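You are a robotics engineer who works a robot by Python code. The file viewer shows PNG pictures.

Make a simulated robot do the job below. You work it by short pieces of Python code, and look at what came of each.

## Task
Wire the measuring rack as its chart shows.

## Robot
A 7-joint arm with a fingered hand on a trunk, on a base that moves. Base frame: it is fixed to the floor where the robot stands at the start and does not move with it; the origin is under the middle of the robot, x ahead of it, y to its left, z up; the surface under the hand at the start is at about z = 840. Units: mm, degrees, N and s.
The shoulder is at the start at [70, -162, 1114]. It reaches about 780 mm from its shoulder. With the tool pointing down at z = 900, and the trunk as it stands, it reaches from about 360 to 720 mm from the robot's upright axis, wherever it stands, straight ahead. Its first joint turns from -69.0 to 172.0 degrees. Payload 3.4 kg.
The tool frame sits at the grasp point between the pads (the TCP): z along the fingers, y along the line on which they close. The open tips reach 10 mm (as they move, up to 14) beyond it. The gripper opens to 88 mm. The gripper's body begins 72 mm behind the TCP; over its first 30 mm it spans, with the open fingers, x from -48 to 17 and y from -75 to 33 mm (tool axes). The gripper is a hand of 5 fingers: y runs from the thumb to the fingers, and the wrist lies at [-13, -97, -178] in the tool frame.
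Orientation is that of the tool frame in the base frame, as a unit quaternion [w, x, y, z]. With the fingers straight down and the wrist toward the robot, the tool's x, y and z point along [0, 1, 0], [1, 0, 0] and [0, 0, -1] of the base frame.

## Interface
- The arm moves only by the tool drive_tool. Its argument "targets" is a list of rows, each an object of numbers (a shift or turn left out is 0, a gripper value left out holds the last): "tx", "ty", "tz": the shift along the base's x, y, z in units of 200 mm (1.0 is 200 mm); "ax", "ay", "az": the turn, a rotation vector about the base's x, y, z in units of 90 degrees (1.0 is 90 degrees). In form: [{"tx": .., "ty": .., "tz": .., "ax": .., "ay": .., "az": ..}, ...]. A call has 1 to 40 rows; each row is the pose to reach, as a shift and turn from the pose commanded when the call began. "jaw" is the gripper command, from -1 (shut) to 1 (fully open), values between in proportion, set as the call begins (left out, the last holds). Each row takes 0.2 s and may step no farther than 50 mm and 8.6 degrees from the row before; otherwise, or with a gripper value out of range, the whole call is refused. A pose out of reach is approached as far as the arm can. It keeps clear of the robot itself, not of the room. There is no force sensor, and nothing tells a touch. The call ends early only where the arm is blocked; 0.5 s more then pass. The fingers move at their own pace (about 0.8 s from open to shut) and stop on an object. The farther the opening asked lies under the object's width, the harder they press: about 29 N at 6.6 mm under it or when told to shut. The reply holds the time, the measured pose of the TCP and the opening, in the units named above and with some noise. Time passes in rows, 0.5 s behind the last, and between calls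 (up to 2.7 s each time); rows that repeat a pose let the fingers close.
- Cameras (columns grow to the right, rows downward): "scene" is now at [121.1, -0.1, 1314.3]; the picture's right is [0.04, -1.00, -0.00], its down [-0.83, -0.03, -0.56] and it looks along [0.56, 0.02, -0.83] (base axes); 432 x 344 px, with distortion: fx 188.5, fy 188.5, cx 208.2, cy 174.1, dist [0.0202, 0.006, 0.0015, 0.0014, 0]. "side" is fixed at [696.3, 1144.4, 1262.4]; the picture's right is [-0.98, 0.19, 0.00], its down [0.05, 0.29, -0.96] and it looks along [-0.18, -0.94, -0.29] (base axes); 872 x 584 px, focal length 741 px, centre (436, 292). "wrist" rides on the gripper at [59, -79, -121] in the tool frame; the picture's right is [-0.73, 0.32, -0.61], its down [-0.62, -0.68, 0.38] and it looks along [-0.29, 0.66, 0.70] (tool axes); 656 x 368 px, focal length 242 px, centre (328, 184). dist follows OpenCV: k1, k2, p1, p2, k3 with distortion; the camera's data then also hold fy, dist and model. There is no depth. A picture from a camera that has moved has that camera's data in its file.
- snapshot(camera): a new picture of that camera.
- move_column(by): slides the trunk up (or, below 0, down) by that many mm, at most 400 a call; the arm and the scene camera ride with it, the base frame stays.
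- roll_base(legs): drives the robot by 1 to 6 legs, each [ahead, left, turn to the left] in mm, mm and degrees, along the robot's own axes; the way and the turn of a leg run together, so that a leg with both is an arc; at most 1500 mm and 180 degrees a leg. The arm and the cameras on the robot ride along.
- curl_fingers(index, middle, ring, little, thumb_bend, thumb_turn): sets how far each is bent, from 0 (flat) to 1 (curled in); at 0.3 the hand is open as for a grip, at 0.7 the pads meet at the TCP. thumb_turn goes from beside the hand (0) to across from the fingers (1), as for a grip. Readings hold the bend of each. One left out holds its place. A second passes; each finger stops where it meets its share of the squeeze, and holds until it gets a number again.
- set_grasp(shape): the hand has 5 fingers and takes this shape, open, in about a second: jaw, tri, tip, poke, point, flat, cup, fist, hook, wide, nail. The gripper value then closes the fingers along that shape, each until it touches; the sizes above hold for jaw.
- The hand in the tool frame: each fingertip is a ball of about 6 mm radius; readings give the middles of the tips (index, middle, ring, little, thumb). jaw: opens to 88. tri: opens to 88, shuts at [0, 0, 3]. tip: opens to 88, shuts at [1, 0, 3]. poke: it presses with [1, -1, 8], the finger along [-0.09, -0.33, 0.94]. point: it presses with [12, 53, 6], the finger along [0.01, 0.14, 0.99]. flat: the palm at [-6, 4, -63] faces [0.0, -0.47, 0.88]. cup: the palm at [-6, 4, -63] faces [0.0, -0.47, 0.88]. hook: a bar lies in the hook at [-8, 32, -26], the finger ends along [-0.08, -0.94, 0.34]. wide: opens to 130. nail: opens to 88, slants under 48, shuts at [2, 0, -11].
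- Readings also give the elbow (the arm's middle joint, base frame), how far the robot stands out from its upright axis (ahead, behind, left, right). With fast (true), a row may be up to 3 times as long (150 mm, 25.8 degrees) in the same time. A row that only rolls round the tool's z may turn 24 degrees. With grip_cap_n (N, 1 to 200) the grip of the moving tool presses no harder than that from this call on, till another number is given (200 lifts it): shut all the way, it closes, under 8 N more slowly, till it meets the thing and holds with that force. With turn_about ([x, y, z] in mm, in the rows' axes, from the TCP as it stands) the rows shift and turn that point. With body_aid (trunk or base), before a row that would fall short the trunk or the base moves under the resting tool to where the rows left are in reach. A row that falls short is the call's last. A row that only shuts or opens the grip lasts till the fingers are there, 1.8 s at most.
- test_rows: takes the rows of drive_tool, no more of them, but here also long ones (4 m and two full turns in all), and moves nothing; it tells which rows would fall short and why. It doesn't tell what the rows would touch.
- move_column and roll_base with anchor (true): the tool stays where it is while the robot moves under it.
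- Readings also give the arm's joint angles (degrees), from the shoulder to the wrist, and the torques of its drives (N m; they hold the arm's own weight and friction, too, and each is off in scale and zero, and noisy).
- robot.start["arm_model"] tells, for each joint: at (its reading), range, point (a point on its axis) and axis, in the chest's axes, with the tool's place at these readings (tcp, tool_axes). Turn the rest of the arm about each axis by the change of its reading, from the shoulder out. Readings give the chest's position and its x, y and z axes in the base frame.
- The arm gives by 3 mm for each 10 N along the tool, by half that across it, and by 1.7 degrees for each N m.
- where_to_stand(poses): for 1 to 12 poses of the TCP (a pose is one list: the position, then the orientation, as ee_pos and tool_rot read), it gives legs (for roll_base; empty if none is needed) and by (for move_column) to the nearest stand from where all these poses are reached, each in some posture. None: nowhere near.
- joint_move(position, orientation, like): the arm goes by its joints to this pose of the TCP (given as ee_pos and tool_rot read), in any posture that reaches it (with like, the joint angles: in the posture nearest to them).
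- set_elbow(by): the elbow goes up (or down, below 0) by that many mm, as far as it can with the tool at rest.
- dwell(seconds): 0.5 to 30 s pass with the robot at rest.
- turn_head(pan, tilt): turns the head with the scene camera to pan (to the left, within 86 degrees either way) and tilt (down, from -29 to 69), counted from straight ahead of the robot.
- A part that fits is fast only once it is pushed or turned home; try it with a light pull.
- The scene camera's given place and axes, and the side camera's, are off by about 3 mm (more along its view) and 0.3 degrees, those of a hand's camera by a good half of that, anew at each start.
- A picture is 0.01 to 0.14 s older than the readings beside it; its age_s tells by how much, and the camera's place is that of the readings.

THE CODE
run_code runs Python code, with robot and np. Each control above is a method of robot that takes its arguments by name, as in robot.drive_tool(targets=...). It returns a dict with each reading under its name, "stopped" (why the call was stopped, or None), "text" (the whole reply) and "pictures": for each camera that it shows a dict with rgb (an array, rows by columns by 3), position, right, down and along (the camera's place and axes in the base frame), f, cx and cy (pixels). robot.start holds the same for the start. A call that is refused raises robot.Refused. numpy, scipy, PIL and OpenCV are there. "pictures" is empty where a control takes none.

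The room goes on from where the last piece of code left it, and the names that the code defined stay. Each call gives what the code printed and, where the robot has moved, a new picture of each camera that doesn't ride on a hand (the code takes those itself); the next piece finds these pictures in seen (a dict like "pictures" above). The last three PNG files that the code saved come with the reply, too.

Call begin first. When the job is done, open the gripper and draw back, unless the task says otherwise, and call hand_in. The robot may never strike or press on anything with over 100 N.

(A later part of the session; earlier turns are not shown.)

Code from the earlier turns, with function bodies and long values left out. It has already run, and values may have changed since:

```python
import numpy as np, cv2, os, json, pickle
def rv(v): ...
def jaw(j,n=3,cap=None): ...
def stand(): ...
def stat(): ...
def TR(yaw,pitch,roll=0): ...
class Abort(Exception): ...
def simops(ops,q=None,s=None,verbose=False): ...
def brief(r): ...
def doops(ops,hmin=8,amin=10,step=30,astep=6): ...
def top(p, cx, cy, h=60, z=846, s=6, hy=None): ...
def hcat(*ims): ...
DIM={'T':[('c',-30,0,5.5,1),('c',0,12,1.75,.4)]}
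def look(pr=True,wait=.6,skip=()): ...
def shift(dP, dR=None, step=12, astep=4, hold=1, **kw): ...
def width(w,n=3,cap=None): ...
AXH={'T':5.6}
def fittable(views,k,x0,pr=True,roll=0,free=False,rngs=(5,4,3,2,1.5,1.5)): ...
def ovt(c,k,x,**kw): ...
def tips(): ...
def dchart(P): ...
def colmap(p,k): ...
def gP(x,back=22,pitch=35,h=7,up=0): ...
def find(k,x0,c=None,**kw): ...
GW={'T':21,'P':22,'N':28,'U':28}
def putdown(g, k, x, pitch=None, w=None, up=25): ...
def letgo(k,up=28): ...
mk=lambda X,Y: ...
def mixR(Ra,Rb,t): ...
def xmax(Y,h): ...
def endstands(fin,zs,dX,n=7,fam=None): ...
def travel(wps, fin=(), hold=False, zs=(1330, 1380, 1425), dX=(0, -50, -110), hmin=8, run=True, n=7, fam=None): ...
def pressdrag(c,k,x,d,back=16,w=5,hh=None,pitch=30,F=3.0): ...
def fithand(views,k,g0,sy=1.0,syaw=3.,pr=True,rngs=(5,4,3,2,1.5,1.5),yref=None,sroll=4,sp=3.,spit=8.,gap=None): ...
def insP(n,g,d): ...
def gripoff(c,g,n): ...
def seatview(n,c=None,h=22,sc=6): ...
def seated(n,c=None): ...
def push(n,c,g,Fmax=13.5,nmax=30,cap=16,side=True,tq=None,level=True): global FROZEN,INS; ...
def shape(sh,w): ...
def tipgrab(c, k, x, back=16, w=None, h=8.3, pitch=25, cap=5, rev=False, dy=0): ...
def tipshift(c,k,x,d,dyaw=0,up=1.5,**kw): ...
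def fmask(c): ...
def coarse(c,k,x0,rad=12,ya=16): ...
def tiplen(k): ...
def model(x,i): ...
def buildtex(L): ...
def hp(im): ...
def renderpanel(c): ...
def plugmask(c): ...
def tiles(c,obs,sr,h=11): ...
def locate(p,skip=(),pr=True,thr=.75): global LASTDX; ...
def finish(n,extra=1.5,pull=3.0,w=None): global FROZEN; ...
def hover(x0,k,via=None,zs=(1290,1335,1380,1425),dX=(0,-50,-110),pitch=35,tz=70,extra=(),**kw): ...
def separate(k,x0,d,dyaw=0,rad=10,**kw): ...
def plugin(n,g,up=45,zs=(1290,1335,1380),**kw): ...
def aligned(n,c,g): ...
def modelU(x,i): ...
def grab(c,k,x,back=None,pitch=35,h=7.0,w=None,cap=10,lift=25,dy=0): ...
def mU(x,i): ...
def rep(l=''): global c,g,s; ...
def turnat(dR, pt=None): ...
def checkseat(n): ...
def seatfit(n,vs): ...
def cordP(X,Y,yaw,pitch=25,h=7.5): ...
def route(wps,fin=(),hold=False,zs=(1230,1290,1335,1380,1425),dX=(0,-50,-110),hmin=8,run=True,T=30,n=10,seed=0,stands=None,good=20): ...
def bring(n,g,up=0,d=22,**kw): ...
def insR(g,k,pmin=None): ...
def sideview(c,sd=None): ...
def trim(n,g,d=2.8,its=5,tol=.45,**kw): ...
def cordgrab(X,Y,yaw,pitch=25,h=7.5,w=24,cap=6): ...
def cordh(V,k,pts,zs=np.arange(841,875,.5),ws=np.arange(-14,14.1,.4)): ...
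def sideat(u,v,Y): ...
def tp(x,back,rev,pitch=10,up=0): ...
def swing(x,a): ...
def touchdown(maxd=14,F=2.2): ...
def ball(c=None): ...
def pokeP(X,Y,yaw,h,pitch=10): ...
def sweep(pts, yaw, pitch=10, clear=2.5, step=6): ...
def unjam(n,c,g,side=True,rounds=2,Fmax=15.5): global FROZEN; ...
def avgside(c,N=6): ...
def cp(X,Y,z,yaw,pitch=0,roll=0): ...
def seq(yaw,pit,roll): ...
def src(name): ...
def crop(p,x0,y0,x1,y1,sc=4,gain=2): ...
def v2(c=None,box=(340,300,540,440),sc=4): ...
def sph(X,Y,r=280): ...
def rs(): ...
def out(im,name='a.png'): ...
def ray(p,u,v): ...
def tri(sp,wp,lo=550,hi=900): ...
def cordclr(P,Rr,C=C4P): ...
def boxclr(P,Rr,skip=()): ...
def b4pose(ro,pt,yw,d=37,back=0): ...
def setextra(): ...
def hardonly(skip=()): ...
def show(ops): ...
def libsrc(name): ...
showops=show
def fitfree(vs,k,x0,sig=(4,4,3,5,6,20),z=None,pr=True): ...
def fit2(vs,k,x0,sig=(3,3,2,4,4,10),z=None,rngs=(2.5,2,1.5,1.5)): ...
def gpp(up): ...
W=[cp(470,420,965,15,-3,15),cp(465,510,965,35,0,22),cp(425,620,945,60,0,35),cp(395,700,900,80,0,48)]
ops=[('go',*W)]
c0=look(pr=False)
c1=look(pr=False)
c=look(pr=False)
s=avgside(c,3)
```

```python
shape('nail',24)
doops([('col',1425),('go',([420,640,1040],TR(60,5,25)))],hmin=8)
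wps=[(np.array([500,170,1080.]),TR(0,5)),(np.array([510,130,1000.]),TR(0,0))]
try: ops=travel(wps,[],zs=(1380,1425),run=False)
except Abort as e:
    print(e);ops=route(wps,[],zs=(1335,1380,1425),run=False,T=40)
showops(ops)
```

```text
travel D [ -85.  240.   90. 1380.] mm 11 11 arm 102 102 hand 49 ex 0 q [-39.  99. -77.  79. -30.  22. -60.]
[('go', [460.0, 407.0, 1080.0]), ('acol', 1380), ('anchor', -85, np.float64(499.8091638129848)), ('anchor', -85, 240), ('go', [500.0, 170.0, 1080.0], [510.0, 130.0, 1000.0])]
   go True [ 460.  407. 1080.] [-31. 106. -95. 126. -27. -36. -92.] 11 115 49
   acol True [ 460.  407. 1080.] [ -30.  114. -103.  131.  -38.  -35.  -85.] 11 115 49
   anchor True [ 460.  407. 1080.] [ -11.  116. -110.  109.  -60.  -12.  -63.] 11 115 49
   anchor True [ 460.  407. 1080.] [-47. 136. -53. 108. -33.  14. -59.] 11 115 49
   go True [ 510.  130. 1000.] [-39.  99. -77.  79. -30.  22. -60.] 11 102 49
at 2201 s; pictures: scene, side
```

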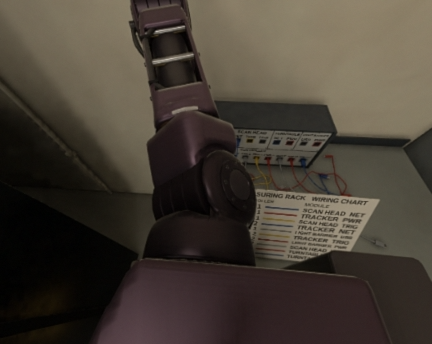

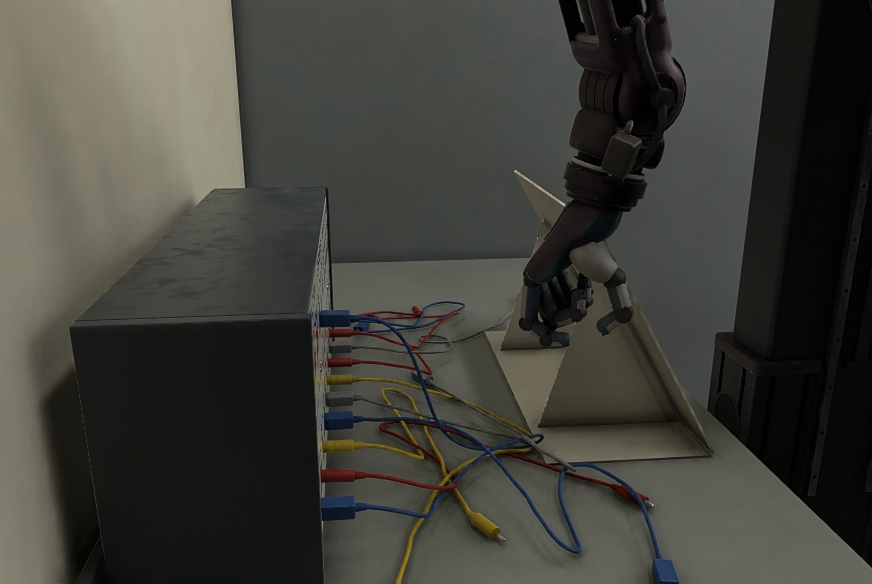

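```python
doops(ops)
c=look();s=avgside(c);stat()
out(top(c,560,40,160,z=845,s=3,hy=280))
out(crop(c,0,0,656,368,2,1.3),'b.png')
```

```text
loc 85 [ 0.36  1.36 -0.33 -0.1   0.08  0.13] rms 0.23
t 2216.5 P [508.8 129.4 997.4] ypr [-0.   0.  -0.1] q [-30.  99. -85.  80. -34.  23. -57.] elb [ 384.  324. 1396.] w 24.5 stand [ -85.  244.   90. 1379.] clr ('chart', 100.0)
at 2217 s; pictures: scene, side, a.png, b.png
```

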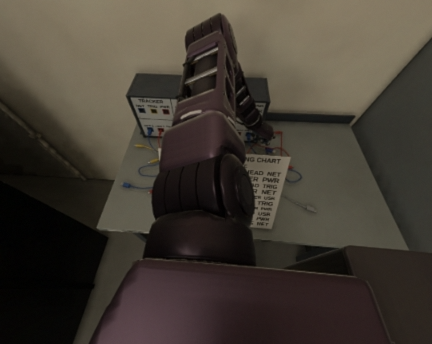

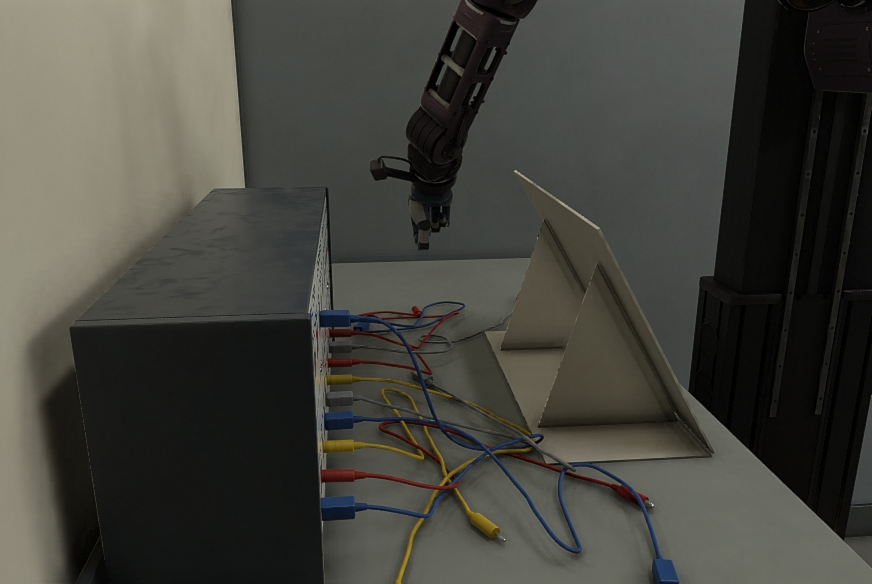

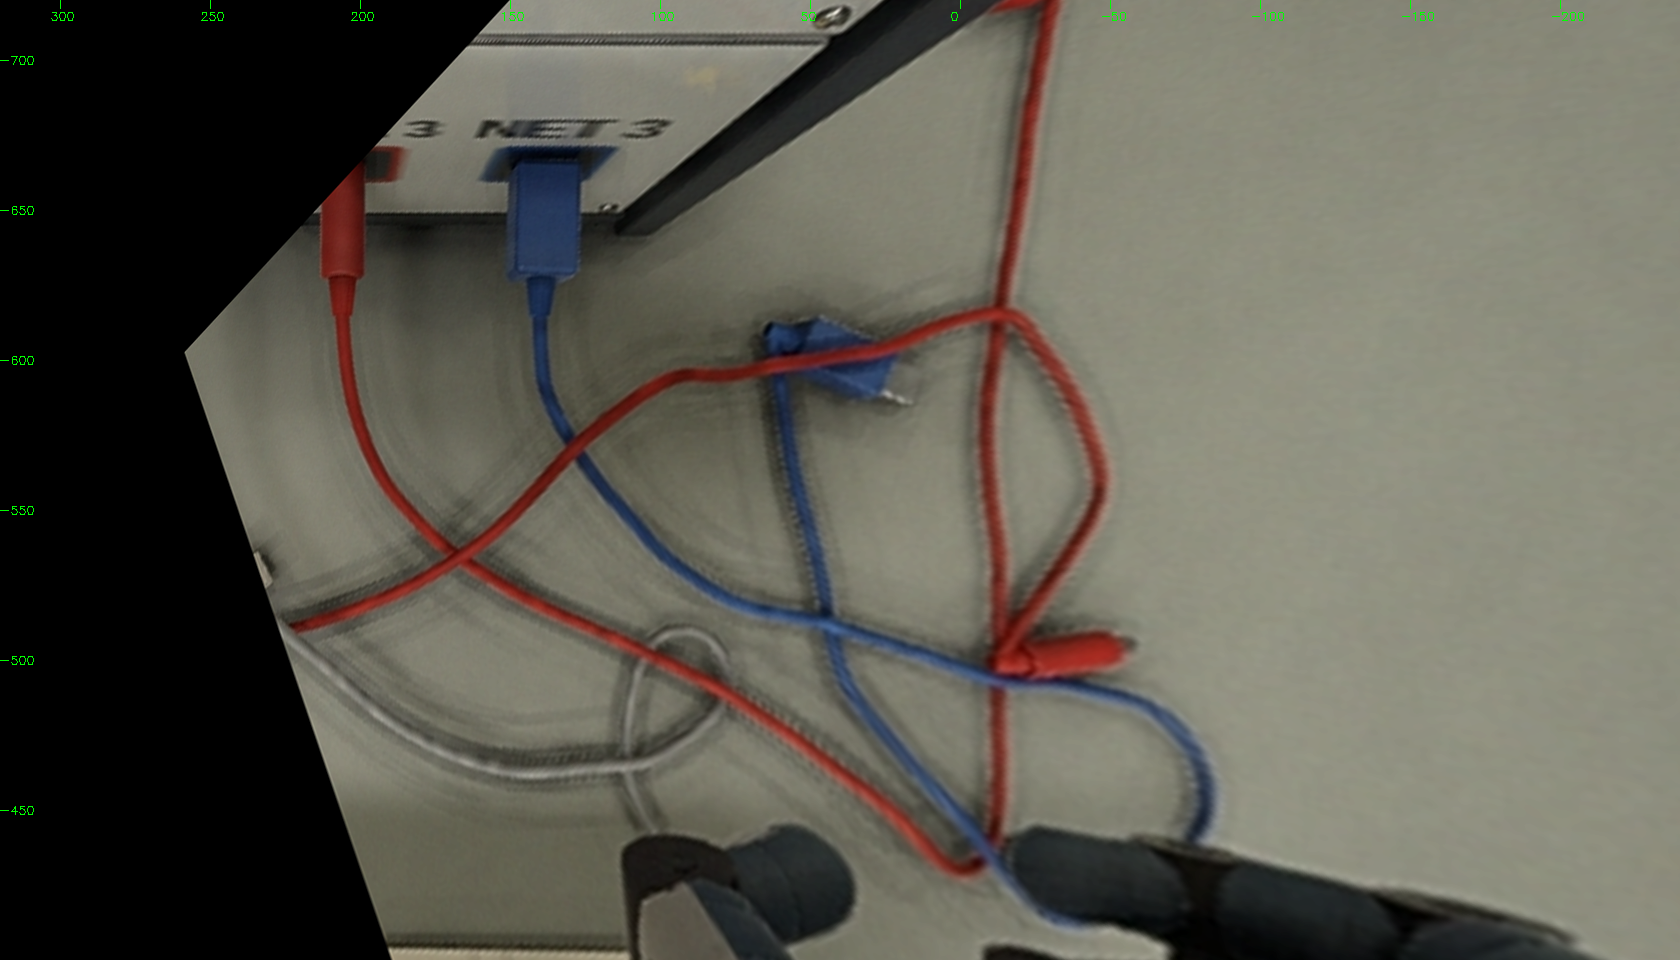

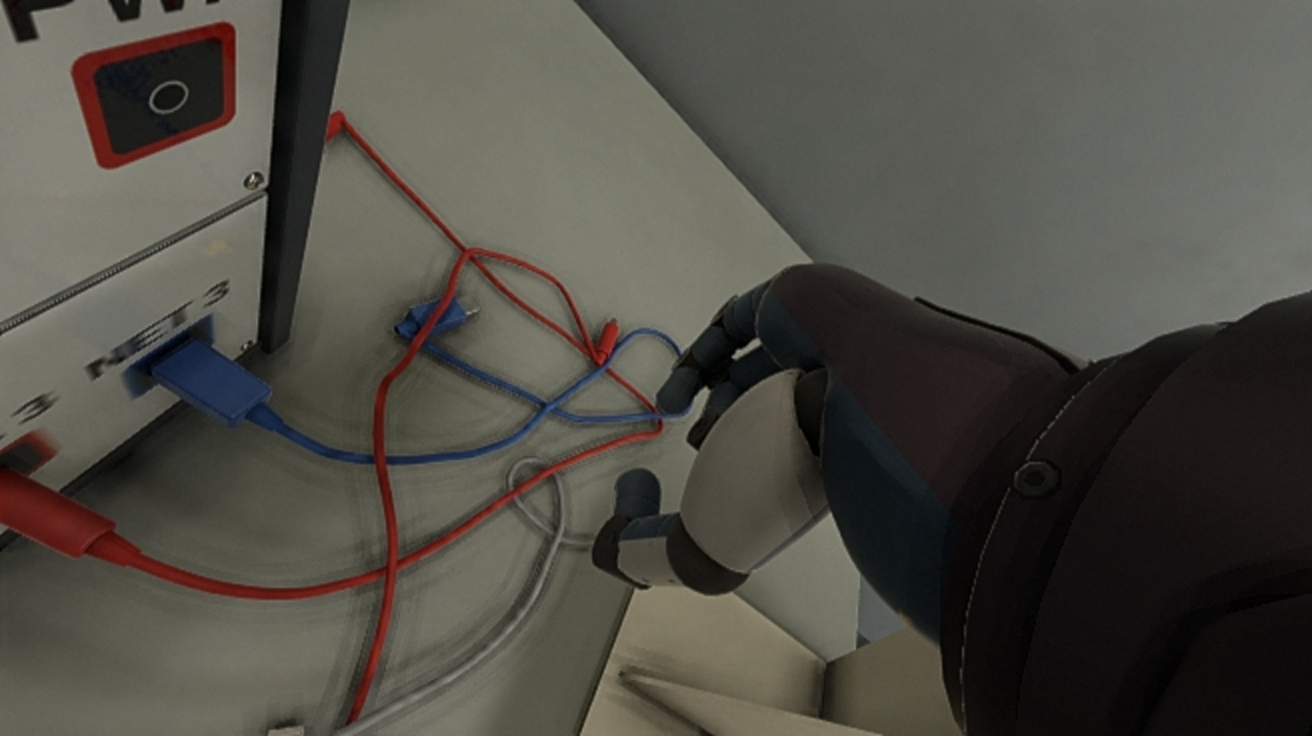

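```python
xr=np.array([505,-54,-82.])
P,R=tp(xr,12,False,20);P2,R2=tp([560,-150,-80],12,False,20);P3,R3=gP(np.array([560,-150,-80.]),22,35)
wps=[(P+[0,10,150],R),(P+[0,0,42],R)]
try: ops=travel(wps,[(P,R),(P2,R2),(P3,R3)],zs=(1230,1290,1335,1380),run=False)
except Abort as e:
    print(e);ops=route(wps,[(P,R),(P2,R2),(P3,R3)],zs=(1230,1290,1335,1380),run=False,T=40)
showops(ops)
```

```text
travel A [  25.   48.   90. 1290.] mm 19 12 arm 30 30 hand 63 ex 25 q [-31.  68. -69.  34. -32.  69.  11.]
[('acol', 1290), ('anchor', 25, np.float64(244.3417798281268)), ('base', 25, 48), ('go', [503.0, -31.0, 1000.0], [503.0, -41.0, 892.0])]
   acol True [ 509.  130. 1001.] [-21. 112. -98.  90. -22.  23. -73.] 35 101 63
   anchor True [ 509.  130. 1001.] [-37. 118. -90. 119. -26.  -1. -64.] 25 101 63
   base True [ 509.  -66. 1001.] [-37. 118. -90. 119. -26.  -1. -64.] 25 101 63
   go True [503. -41. 892.] [-47.  96. -64.  80.  -3.  49.  -3.] 19 30 63
at 2217 s; pictures: none, as the robot has not moved
```

```python
doops(ops);shape('tip',19)
c,x=find('P',xr);stat()
out(hcat(top(c,505,-45,50,z=845,s=7),ovt(c,'P',x,h=50,s=7,gain=2)))
```

```text
found [503.1 -47.1 844.8 -83.7  -0.    0. ] score 0.83
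t 2231.9 P [502.6 -37.8 891.2] ypr [-82.1  19.8   0.1] q [-44.  96. -66.  82.  -3.  48.  -2.] elb [ 494.  132. 1288.] w 17.6 stand [  26.   45.   90. 1290.] clr ('rack', 32.8)
at 2232 s; pictures: scene, side, a.png
```

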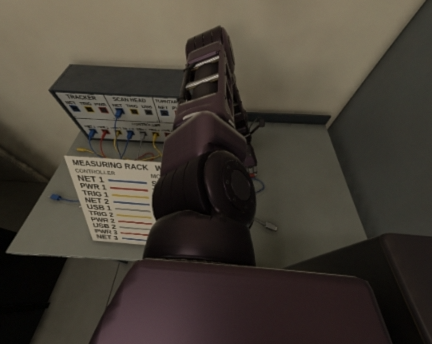

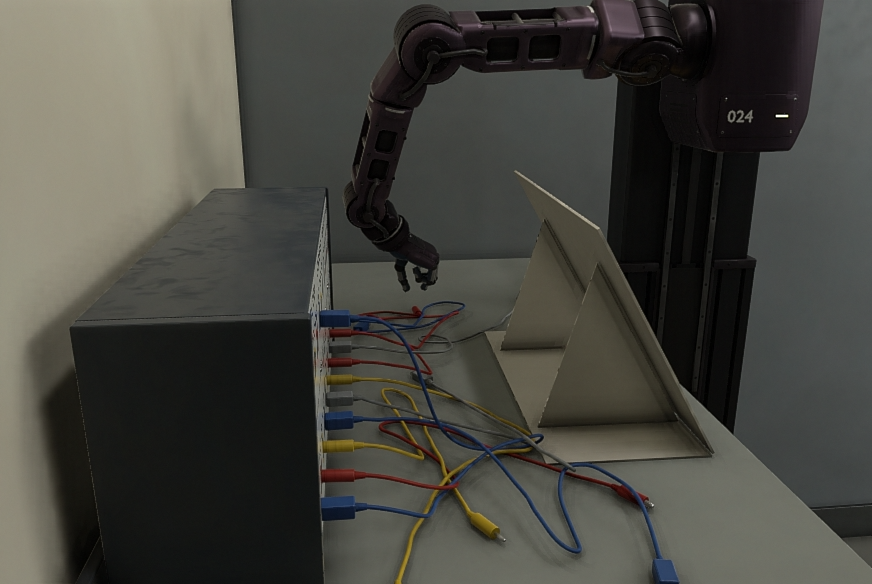

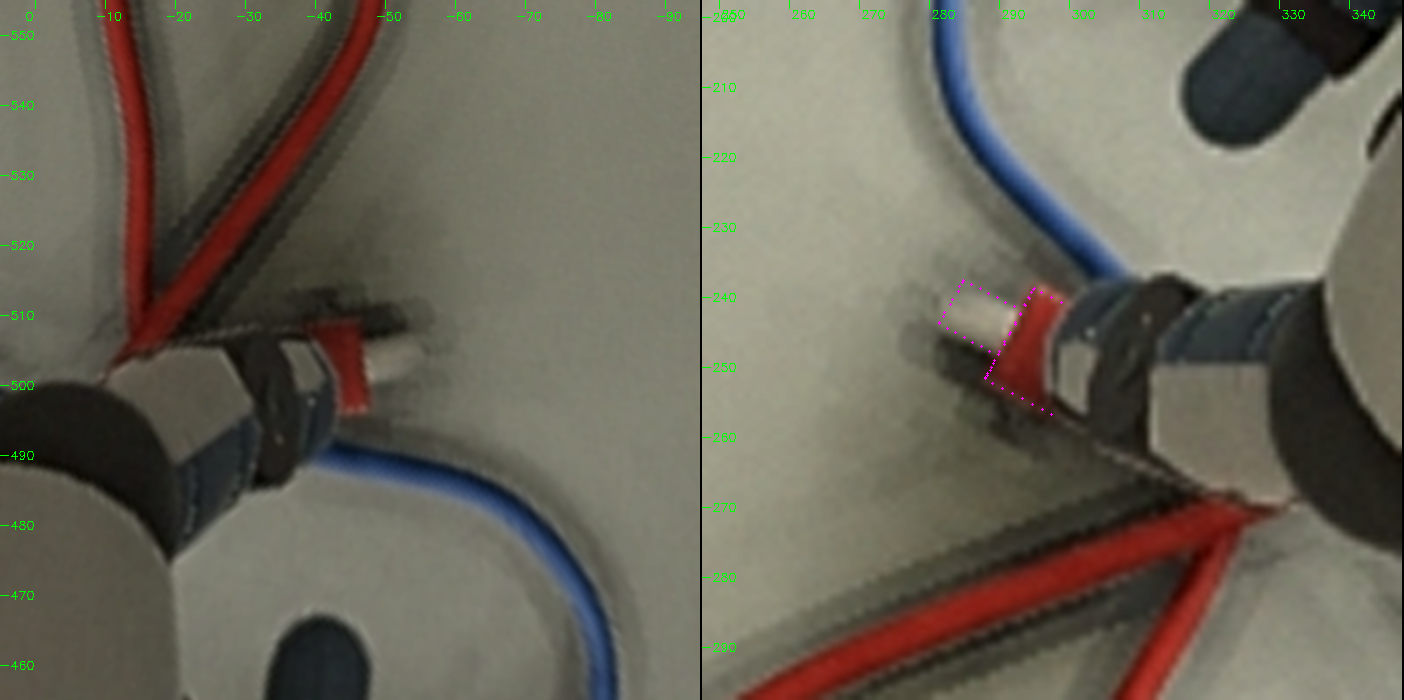

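```python
shift([-18,16,0]);c=look(pr=False);s=avgside(c,4)
x=fittable(c,'P',[503,-47,-83]);xf=fittable([c,s],'P',[503,-47,-83],free=True)
out(hcat(top(c,505,-35,45,z=845,s=7),ovt(c,'P',x,h=45,s=7,gain=2),crop(s,385,290,455,330,9,1.8)));print(DIM['P'],AXH)
```

```text
fit n [86] med 0.31
plug [502.5 -48.2 844.8 -82.2  -0.    0. ]
fit n [99, 90] med 0.3
plug [502.3 -47.7 844.4 -84.9  -4.   -0. ]
[('c', -29.6, 0, 5.6, 1), ('c', 0, 7.5, 2.75, 0.4)] {'T': 5.6, 'N': 6.2, 'P': 5.5, 'U': 5.2}
at 2233 s; pictures: scene, side, a.png
```

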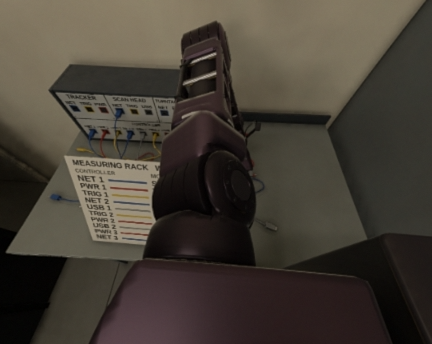

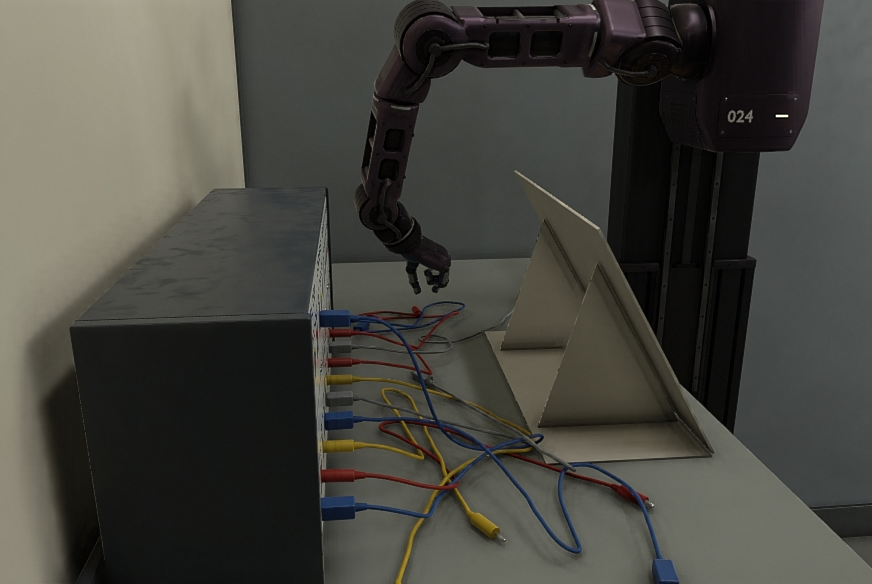

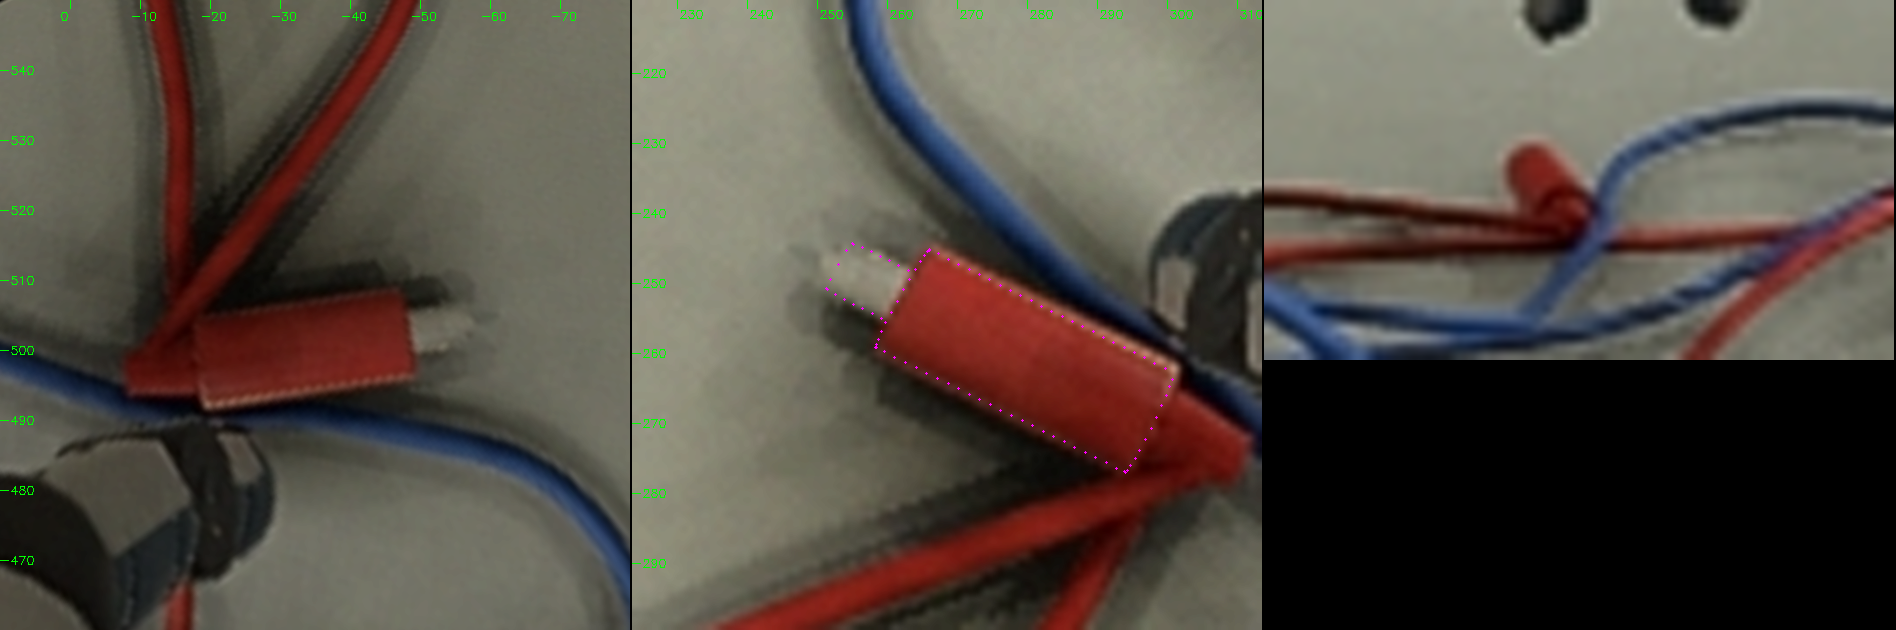

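```python
c0=tipgrab(c,'P',x,back=10,w=21,h=8.5,pitch=20,dy=8.5)
c1=look(pr=False);shift([2,0,10],step=4);c=look(pr=False);print(tips());s=avgside(c,3)
out(hcat(*[crop(p,240,170,370,300,4,2) for p in (c0,c1,c)]));out(crop(s,385,290,455,330,9,1.8),'b.png')
```

```text
tip down err [-0.  -0.3 -1.3] F [-0.7 -0.8 -5.3]
(3.1, [0.5, 5.9, 3.6], [1.4, -13.6, 2.9])
(0.0, [2.6, 3.5, 3.5], [0.1, -5.0, 1.9])
at 2244 s; pictures: scene, side, a.png, b.png
```

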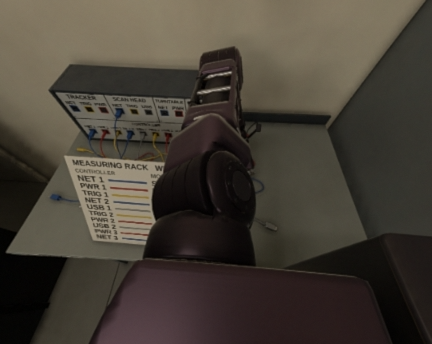

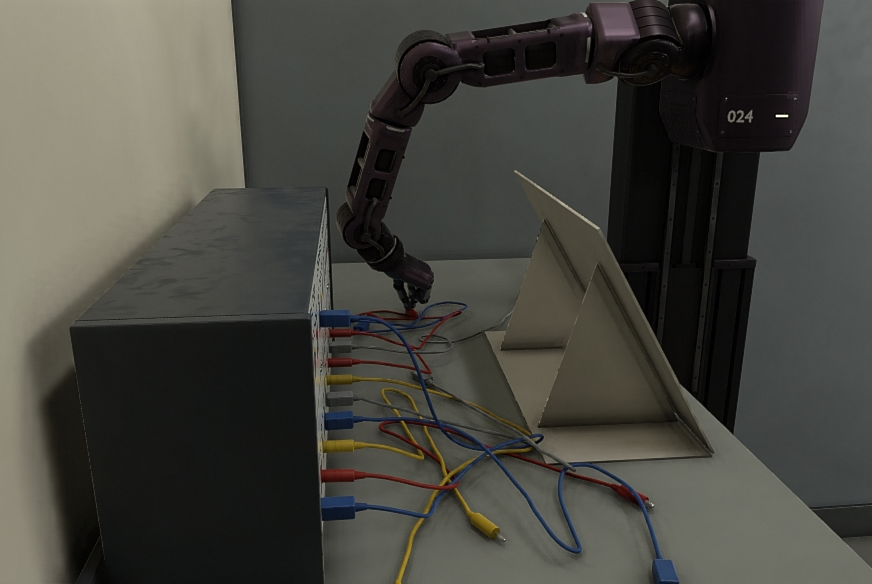

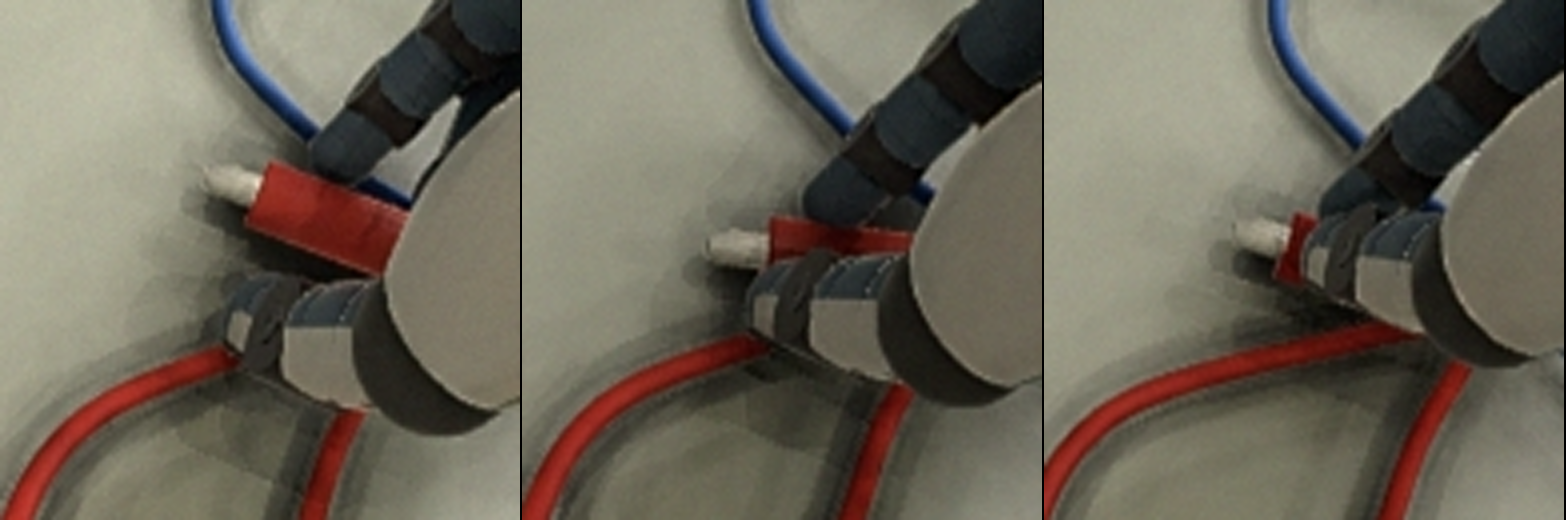

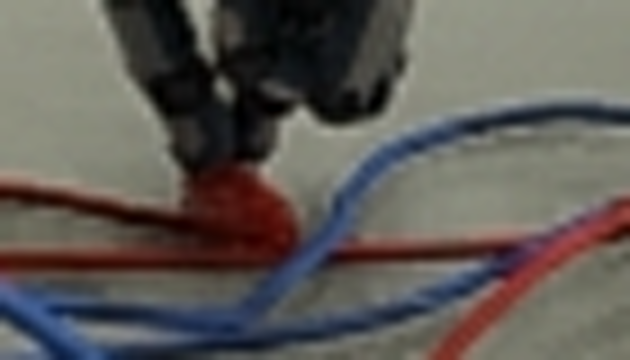

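```python
width(21,3);shift([-22,16,28],step=8);c,x=find('P',[508,-47,-72]);stat()
out(hcat(top(c,510,-35,45,z=845,s=7),ovt(c,'P',x,h=45,s=7,gain=2)))
```

```text
found [515.4 -45.5 844.8 -72.5  -0.   -0. ] score 0.85
t 2247.2 P [490.4 -19.9 886.5] ypr [-82.2  20.1   0.2] q [-43.  98. -64.  86.  -7.  45.   3.] elb [ 494.  136. 1294.] w 18.9 stand [  26.   46.   90. 1290.] clr ('rack', 34.4)
at 2247 s; pictures: scene, side, a.png
```

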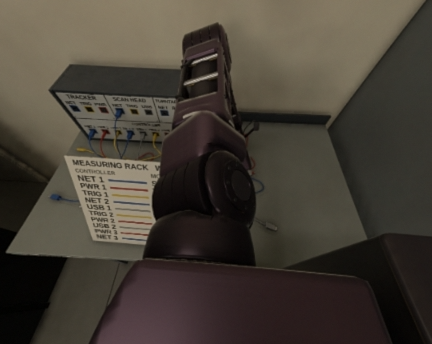

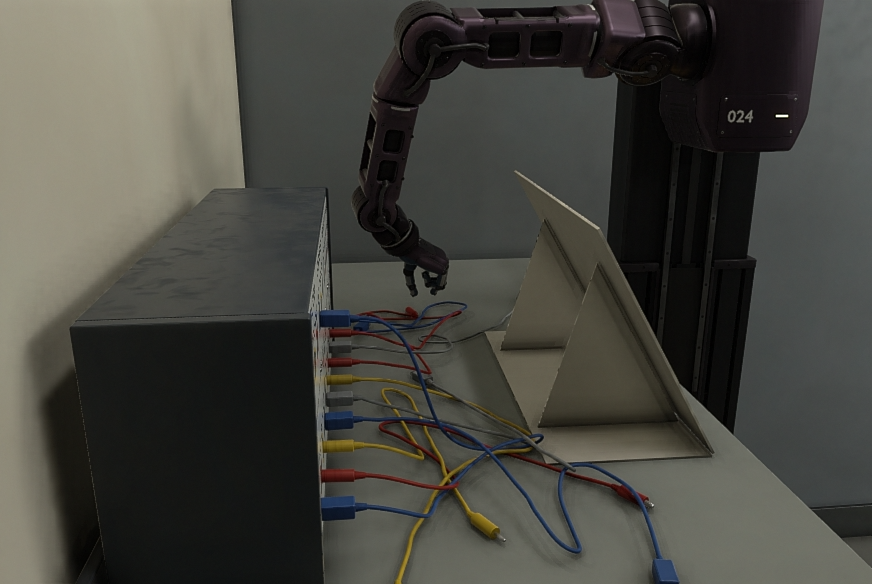

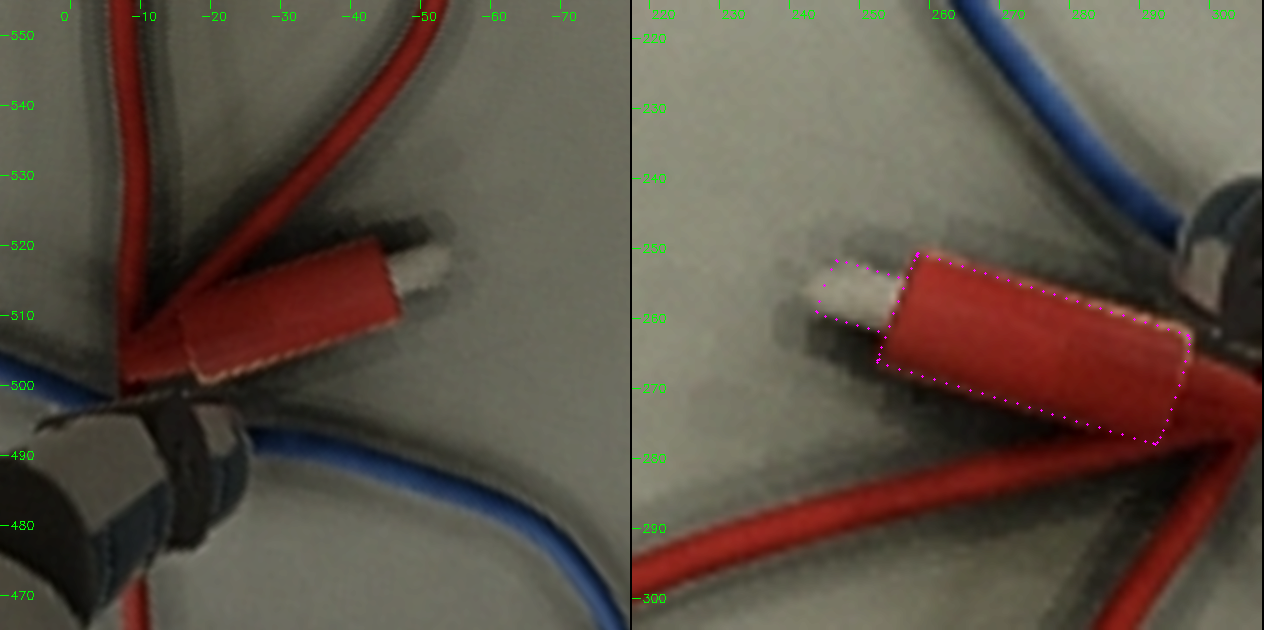

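```python
c0=tipgrab(c,'P',x,back=7,w=18,h=6.8,pitch=20,dy=-2)
c1=look(pr=False);shift([0,0,2.5],step=4);shift([8,-20,0],step=5);c=look(pr=False);t=tips();print(t)
if t[1][1]-t[2][1]>19:
    shift([32,-85,0],rv([0,0,-5]),step=8);shift([0,0,-2.5]);c=look(pr=False);width(20,4);shift([0,0,32],step=8)
out(hcat(*[crop(p,240,170,370,300,4,2) for p in (c0,c1,c)]));stat()
```

```text
tip down err [ 0.4  0.1 -2.1] F [-0.5 -1.6 -7.4]
(0.3, [0.6, 5.3, 4.4], [0.4, -13.1, 4.2])
(0.0, [1.1, 7.0, 4.5], [-2.8, -10.9, 2.9])
t 2258.0 P [520.  -58.  853.8] ypr [-72.8  19.7   0.2] q [-44.  88. -60.  73. -20.  47.   2.] elb [ 492.  101. 1254.] w 0.0 stand [  25.   47.   90. 1289.] clr ('rack', 35.9)
at 2258 s; pictures: scene, side, a.png
```

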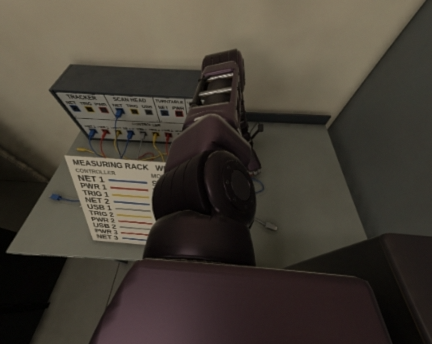

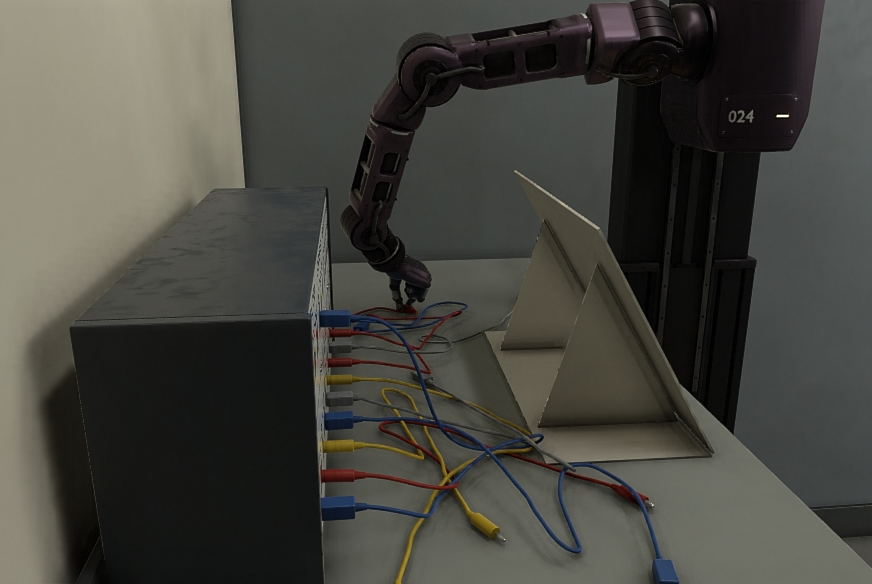

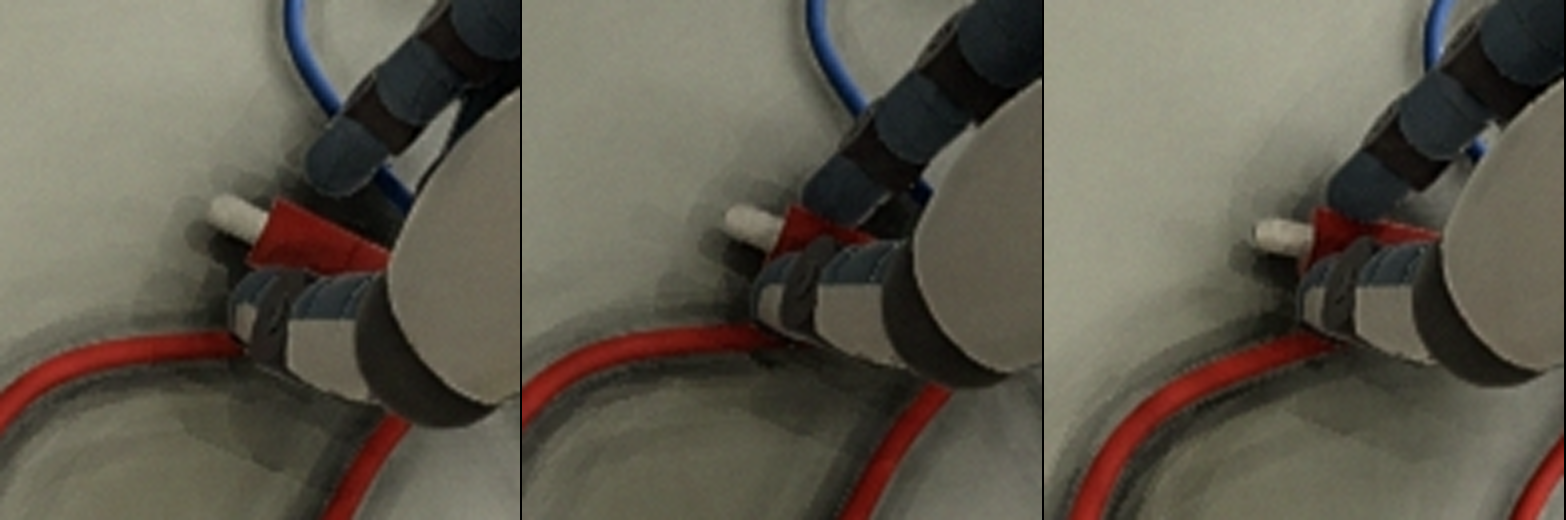

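```python
shift([0,0,-1.8]);shift([28,-90,0],rv([0,0,-8]),step=6);c1=look(pr=False);print(tips());width(20,4);shift([0,0,10],step=5);shift([-10,14,25],step=8)
shape('nail',GW['P']);c=look(pr=False);stat()
out(hcat(crop(c1,240,170,370,300,4,2),top(c,545,-110,90,z=845,s=4)))
```

```text
(0.0, [2.0, 6.7, 3.6], [-5.4, -9.4, 1.3])
t 2270.9 P [ 537.1 -135.8  884.7] ypr [-80.7  19.6  -0.2] q [-59.  82. -59.  60.   0.  57. -15.] elb [ 483.   68. 1245.] w 20.5 stand [  26.   45.   90. 1290.] clr ('rack', 81.9)
at 2271 s; pictures: scene, side, a.png
```

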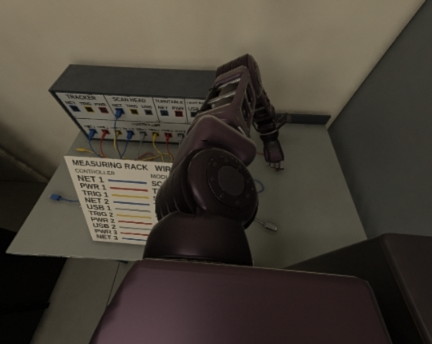

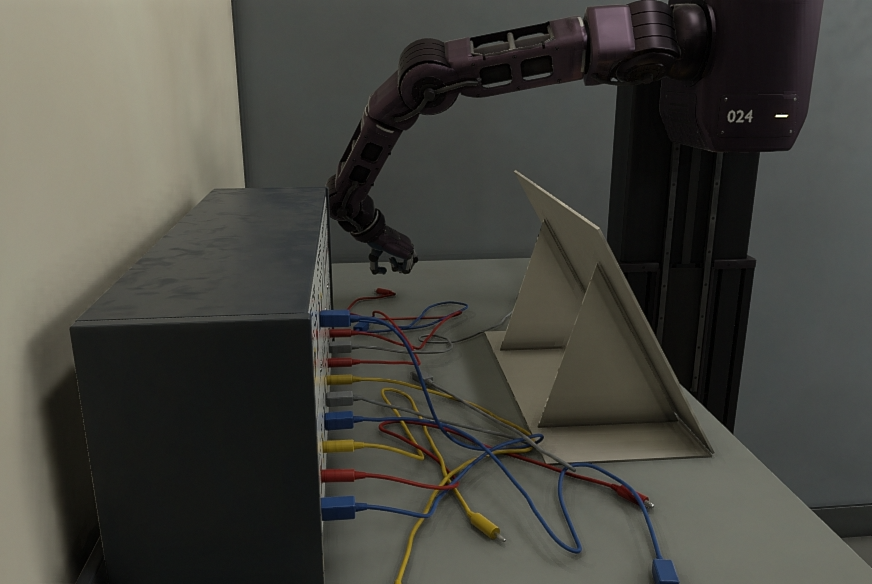

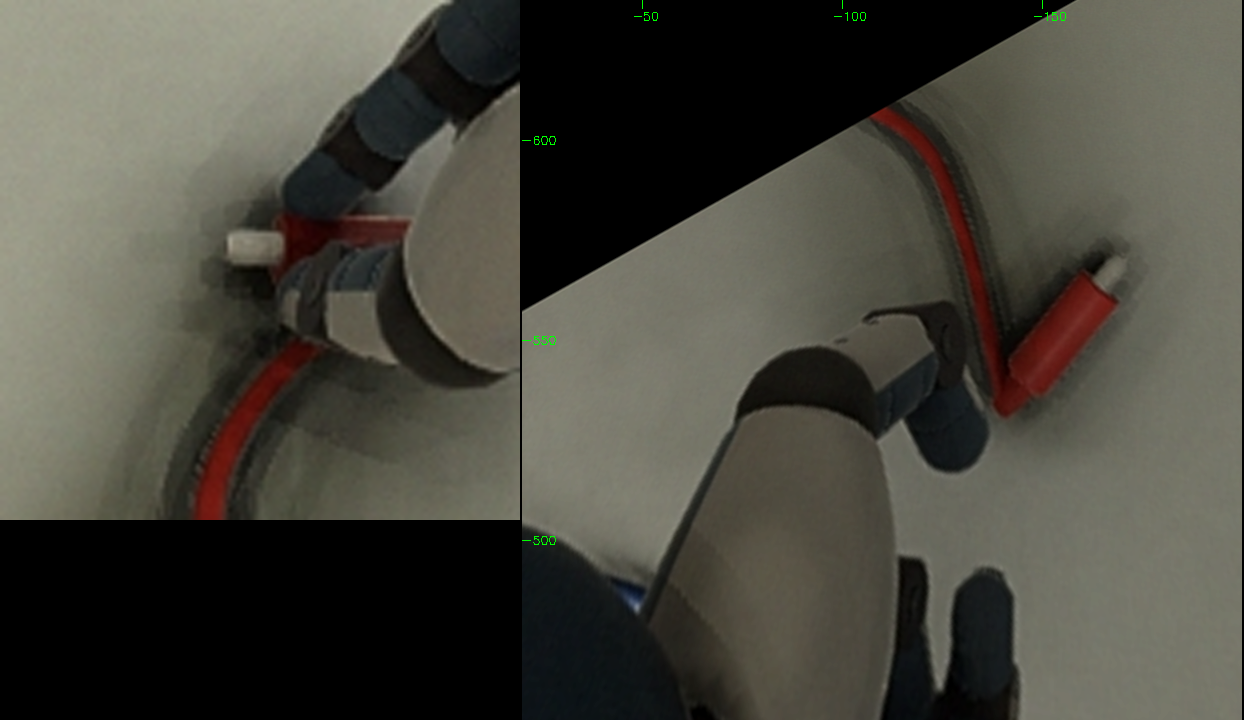

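```python
c,x=find('P',[563,-165,-40],c=c)
P,R=tp(x[[0,1,3]],9,False,20);print(brief(simops([('go',(P+[0,0,30],R),(P,R),tp([538,-186,-85],9,False,20))])))
doops([('go',(P+[0,0,34],R))]);c=look(pr=False)
im=tipshift(c,'P',x,[-19,-20],dyaw=-45,up=0.5,back=9,w=18,h=7.3,pitch=20)
shape('nail',GW['P']);shift([-10,14,4]);c=look(pr=False);stat()
out(hcat(im,top(c,545,-160,70,z=845,s=4)))
```

```text
found [ 563.5 -164.8  844.8  -39.9   -0.     0. ] score 0.9
{'ok': True, 'mm': 7, 'arm': 57, 'hand': 22, 'leg': 999, 'q': array([-52.,  65., -53.,  34., -14.,  70., -10.]), 'me': 11, 's': array([  26.,   45.,   90., 1290.])}
tip down err [-1.5 -0.7 -1.5] F [ 0.5 -0.7 -2.6]
(5.3, [0.8, 9.1, 3.5], [0.4, -10.5, 2.9])
t 2295.1 P [ 528.8 -164.6  885.8] ypr [-84.8  19.8  -0.1] q [-58.  78. -64.  55.   6.  60. -18.] elb [ 483.   47. 1234.] w 21.2 stand [  27.   46.   90. 1290.] clr ('chart', 86.9)
at 2295 s; pictures: scene, side, a.png
```

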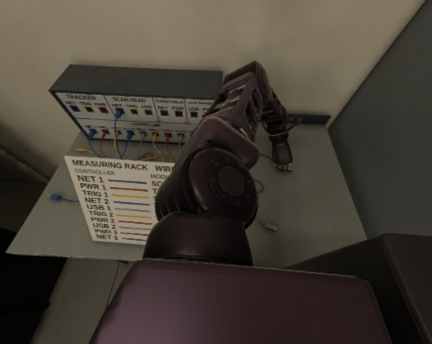

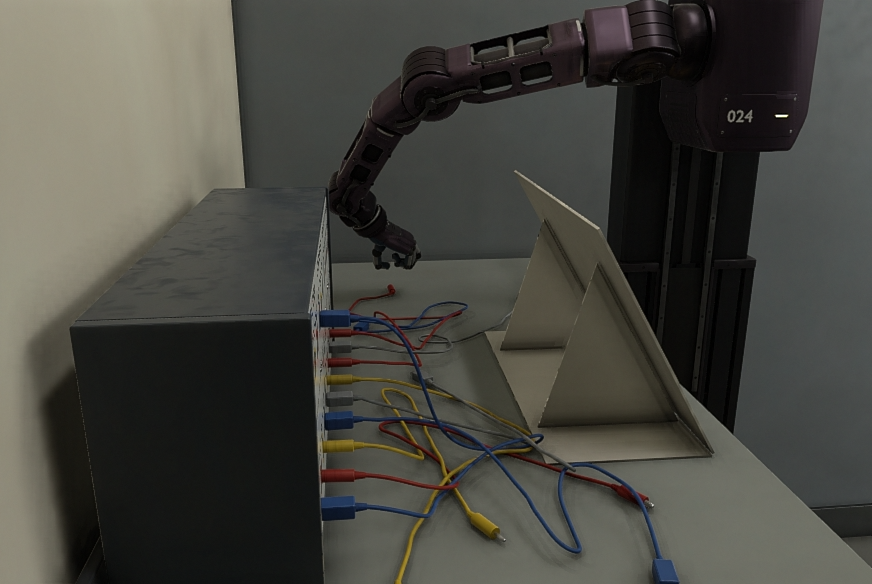

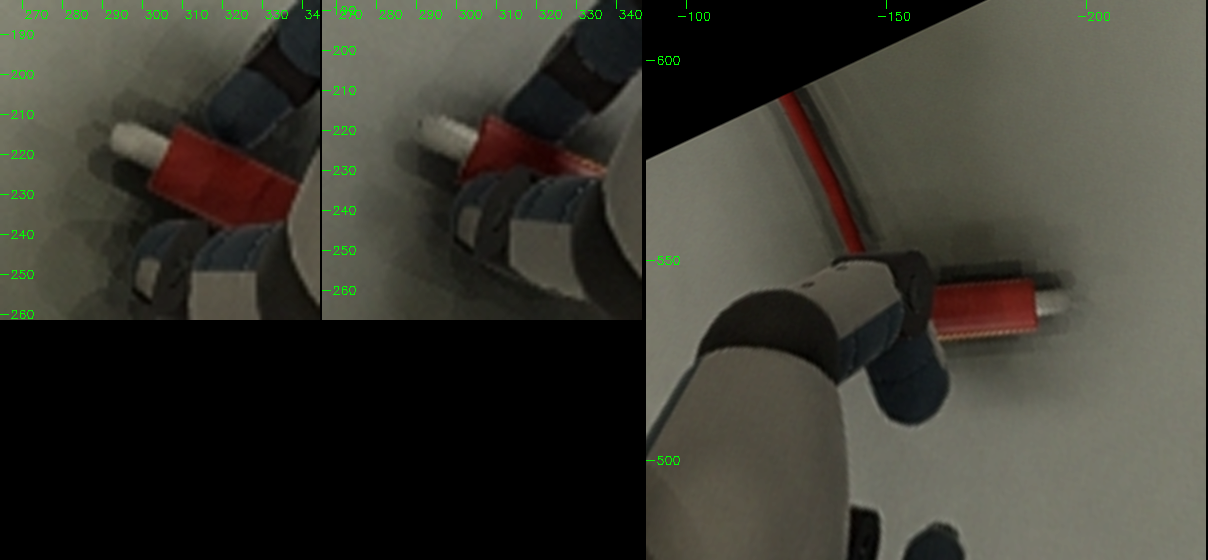

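```python
x0=np.array([539,-187,-86.])
hover(x0,'P',zs=(1230,1290),tz=25)
c,x=find('P',x0);stat()
c,g,im=grab(c,'P',x);out(im)
```

```text
travel A [  25.   11.   90. 1290.] mm 8 11 arm 79 49 hand 34 ex 36 q [-34.  68. -64.  37. -29.  70.  15.]
found [ 538.  -186.3  844.8  -86.5   -0.     0. ] score 0.93
t 2298.5 P [ 524.9 -155.8  875.5] ypr [-85.9  35.1   0.2] q [-43.  82. -64.  60. -21.  59.  16.] elb [ 483.   42. 1229.] w 21.2 stand [  25.   12.   90. 1290.] clr ('rack', 82.7)
down err [-0.8  0.2 -0.1] F [-0.3  0.  -1. ]
hold [19.5 -3.1  0.9  1.8 -0.5  0. ] (6.3, [2.8, 8.3, -9.8], [2.2, -11.8, -11.7])
at 2308 s; pictures: scene, side, a.png
```

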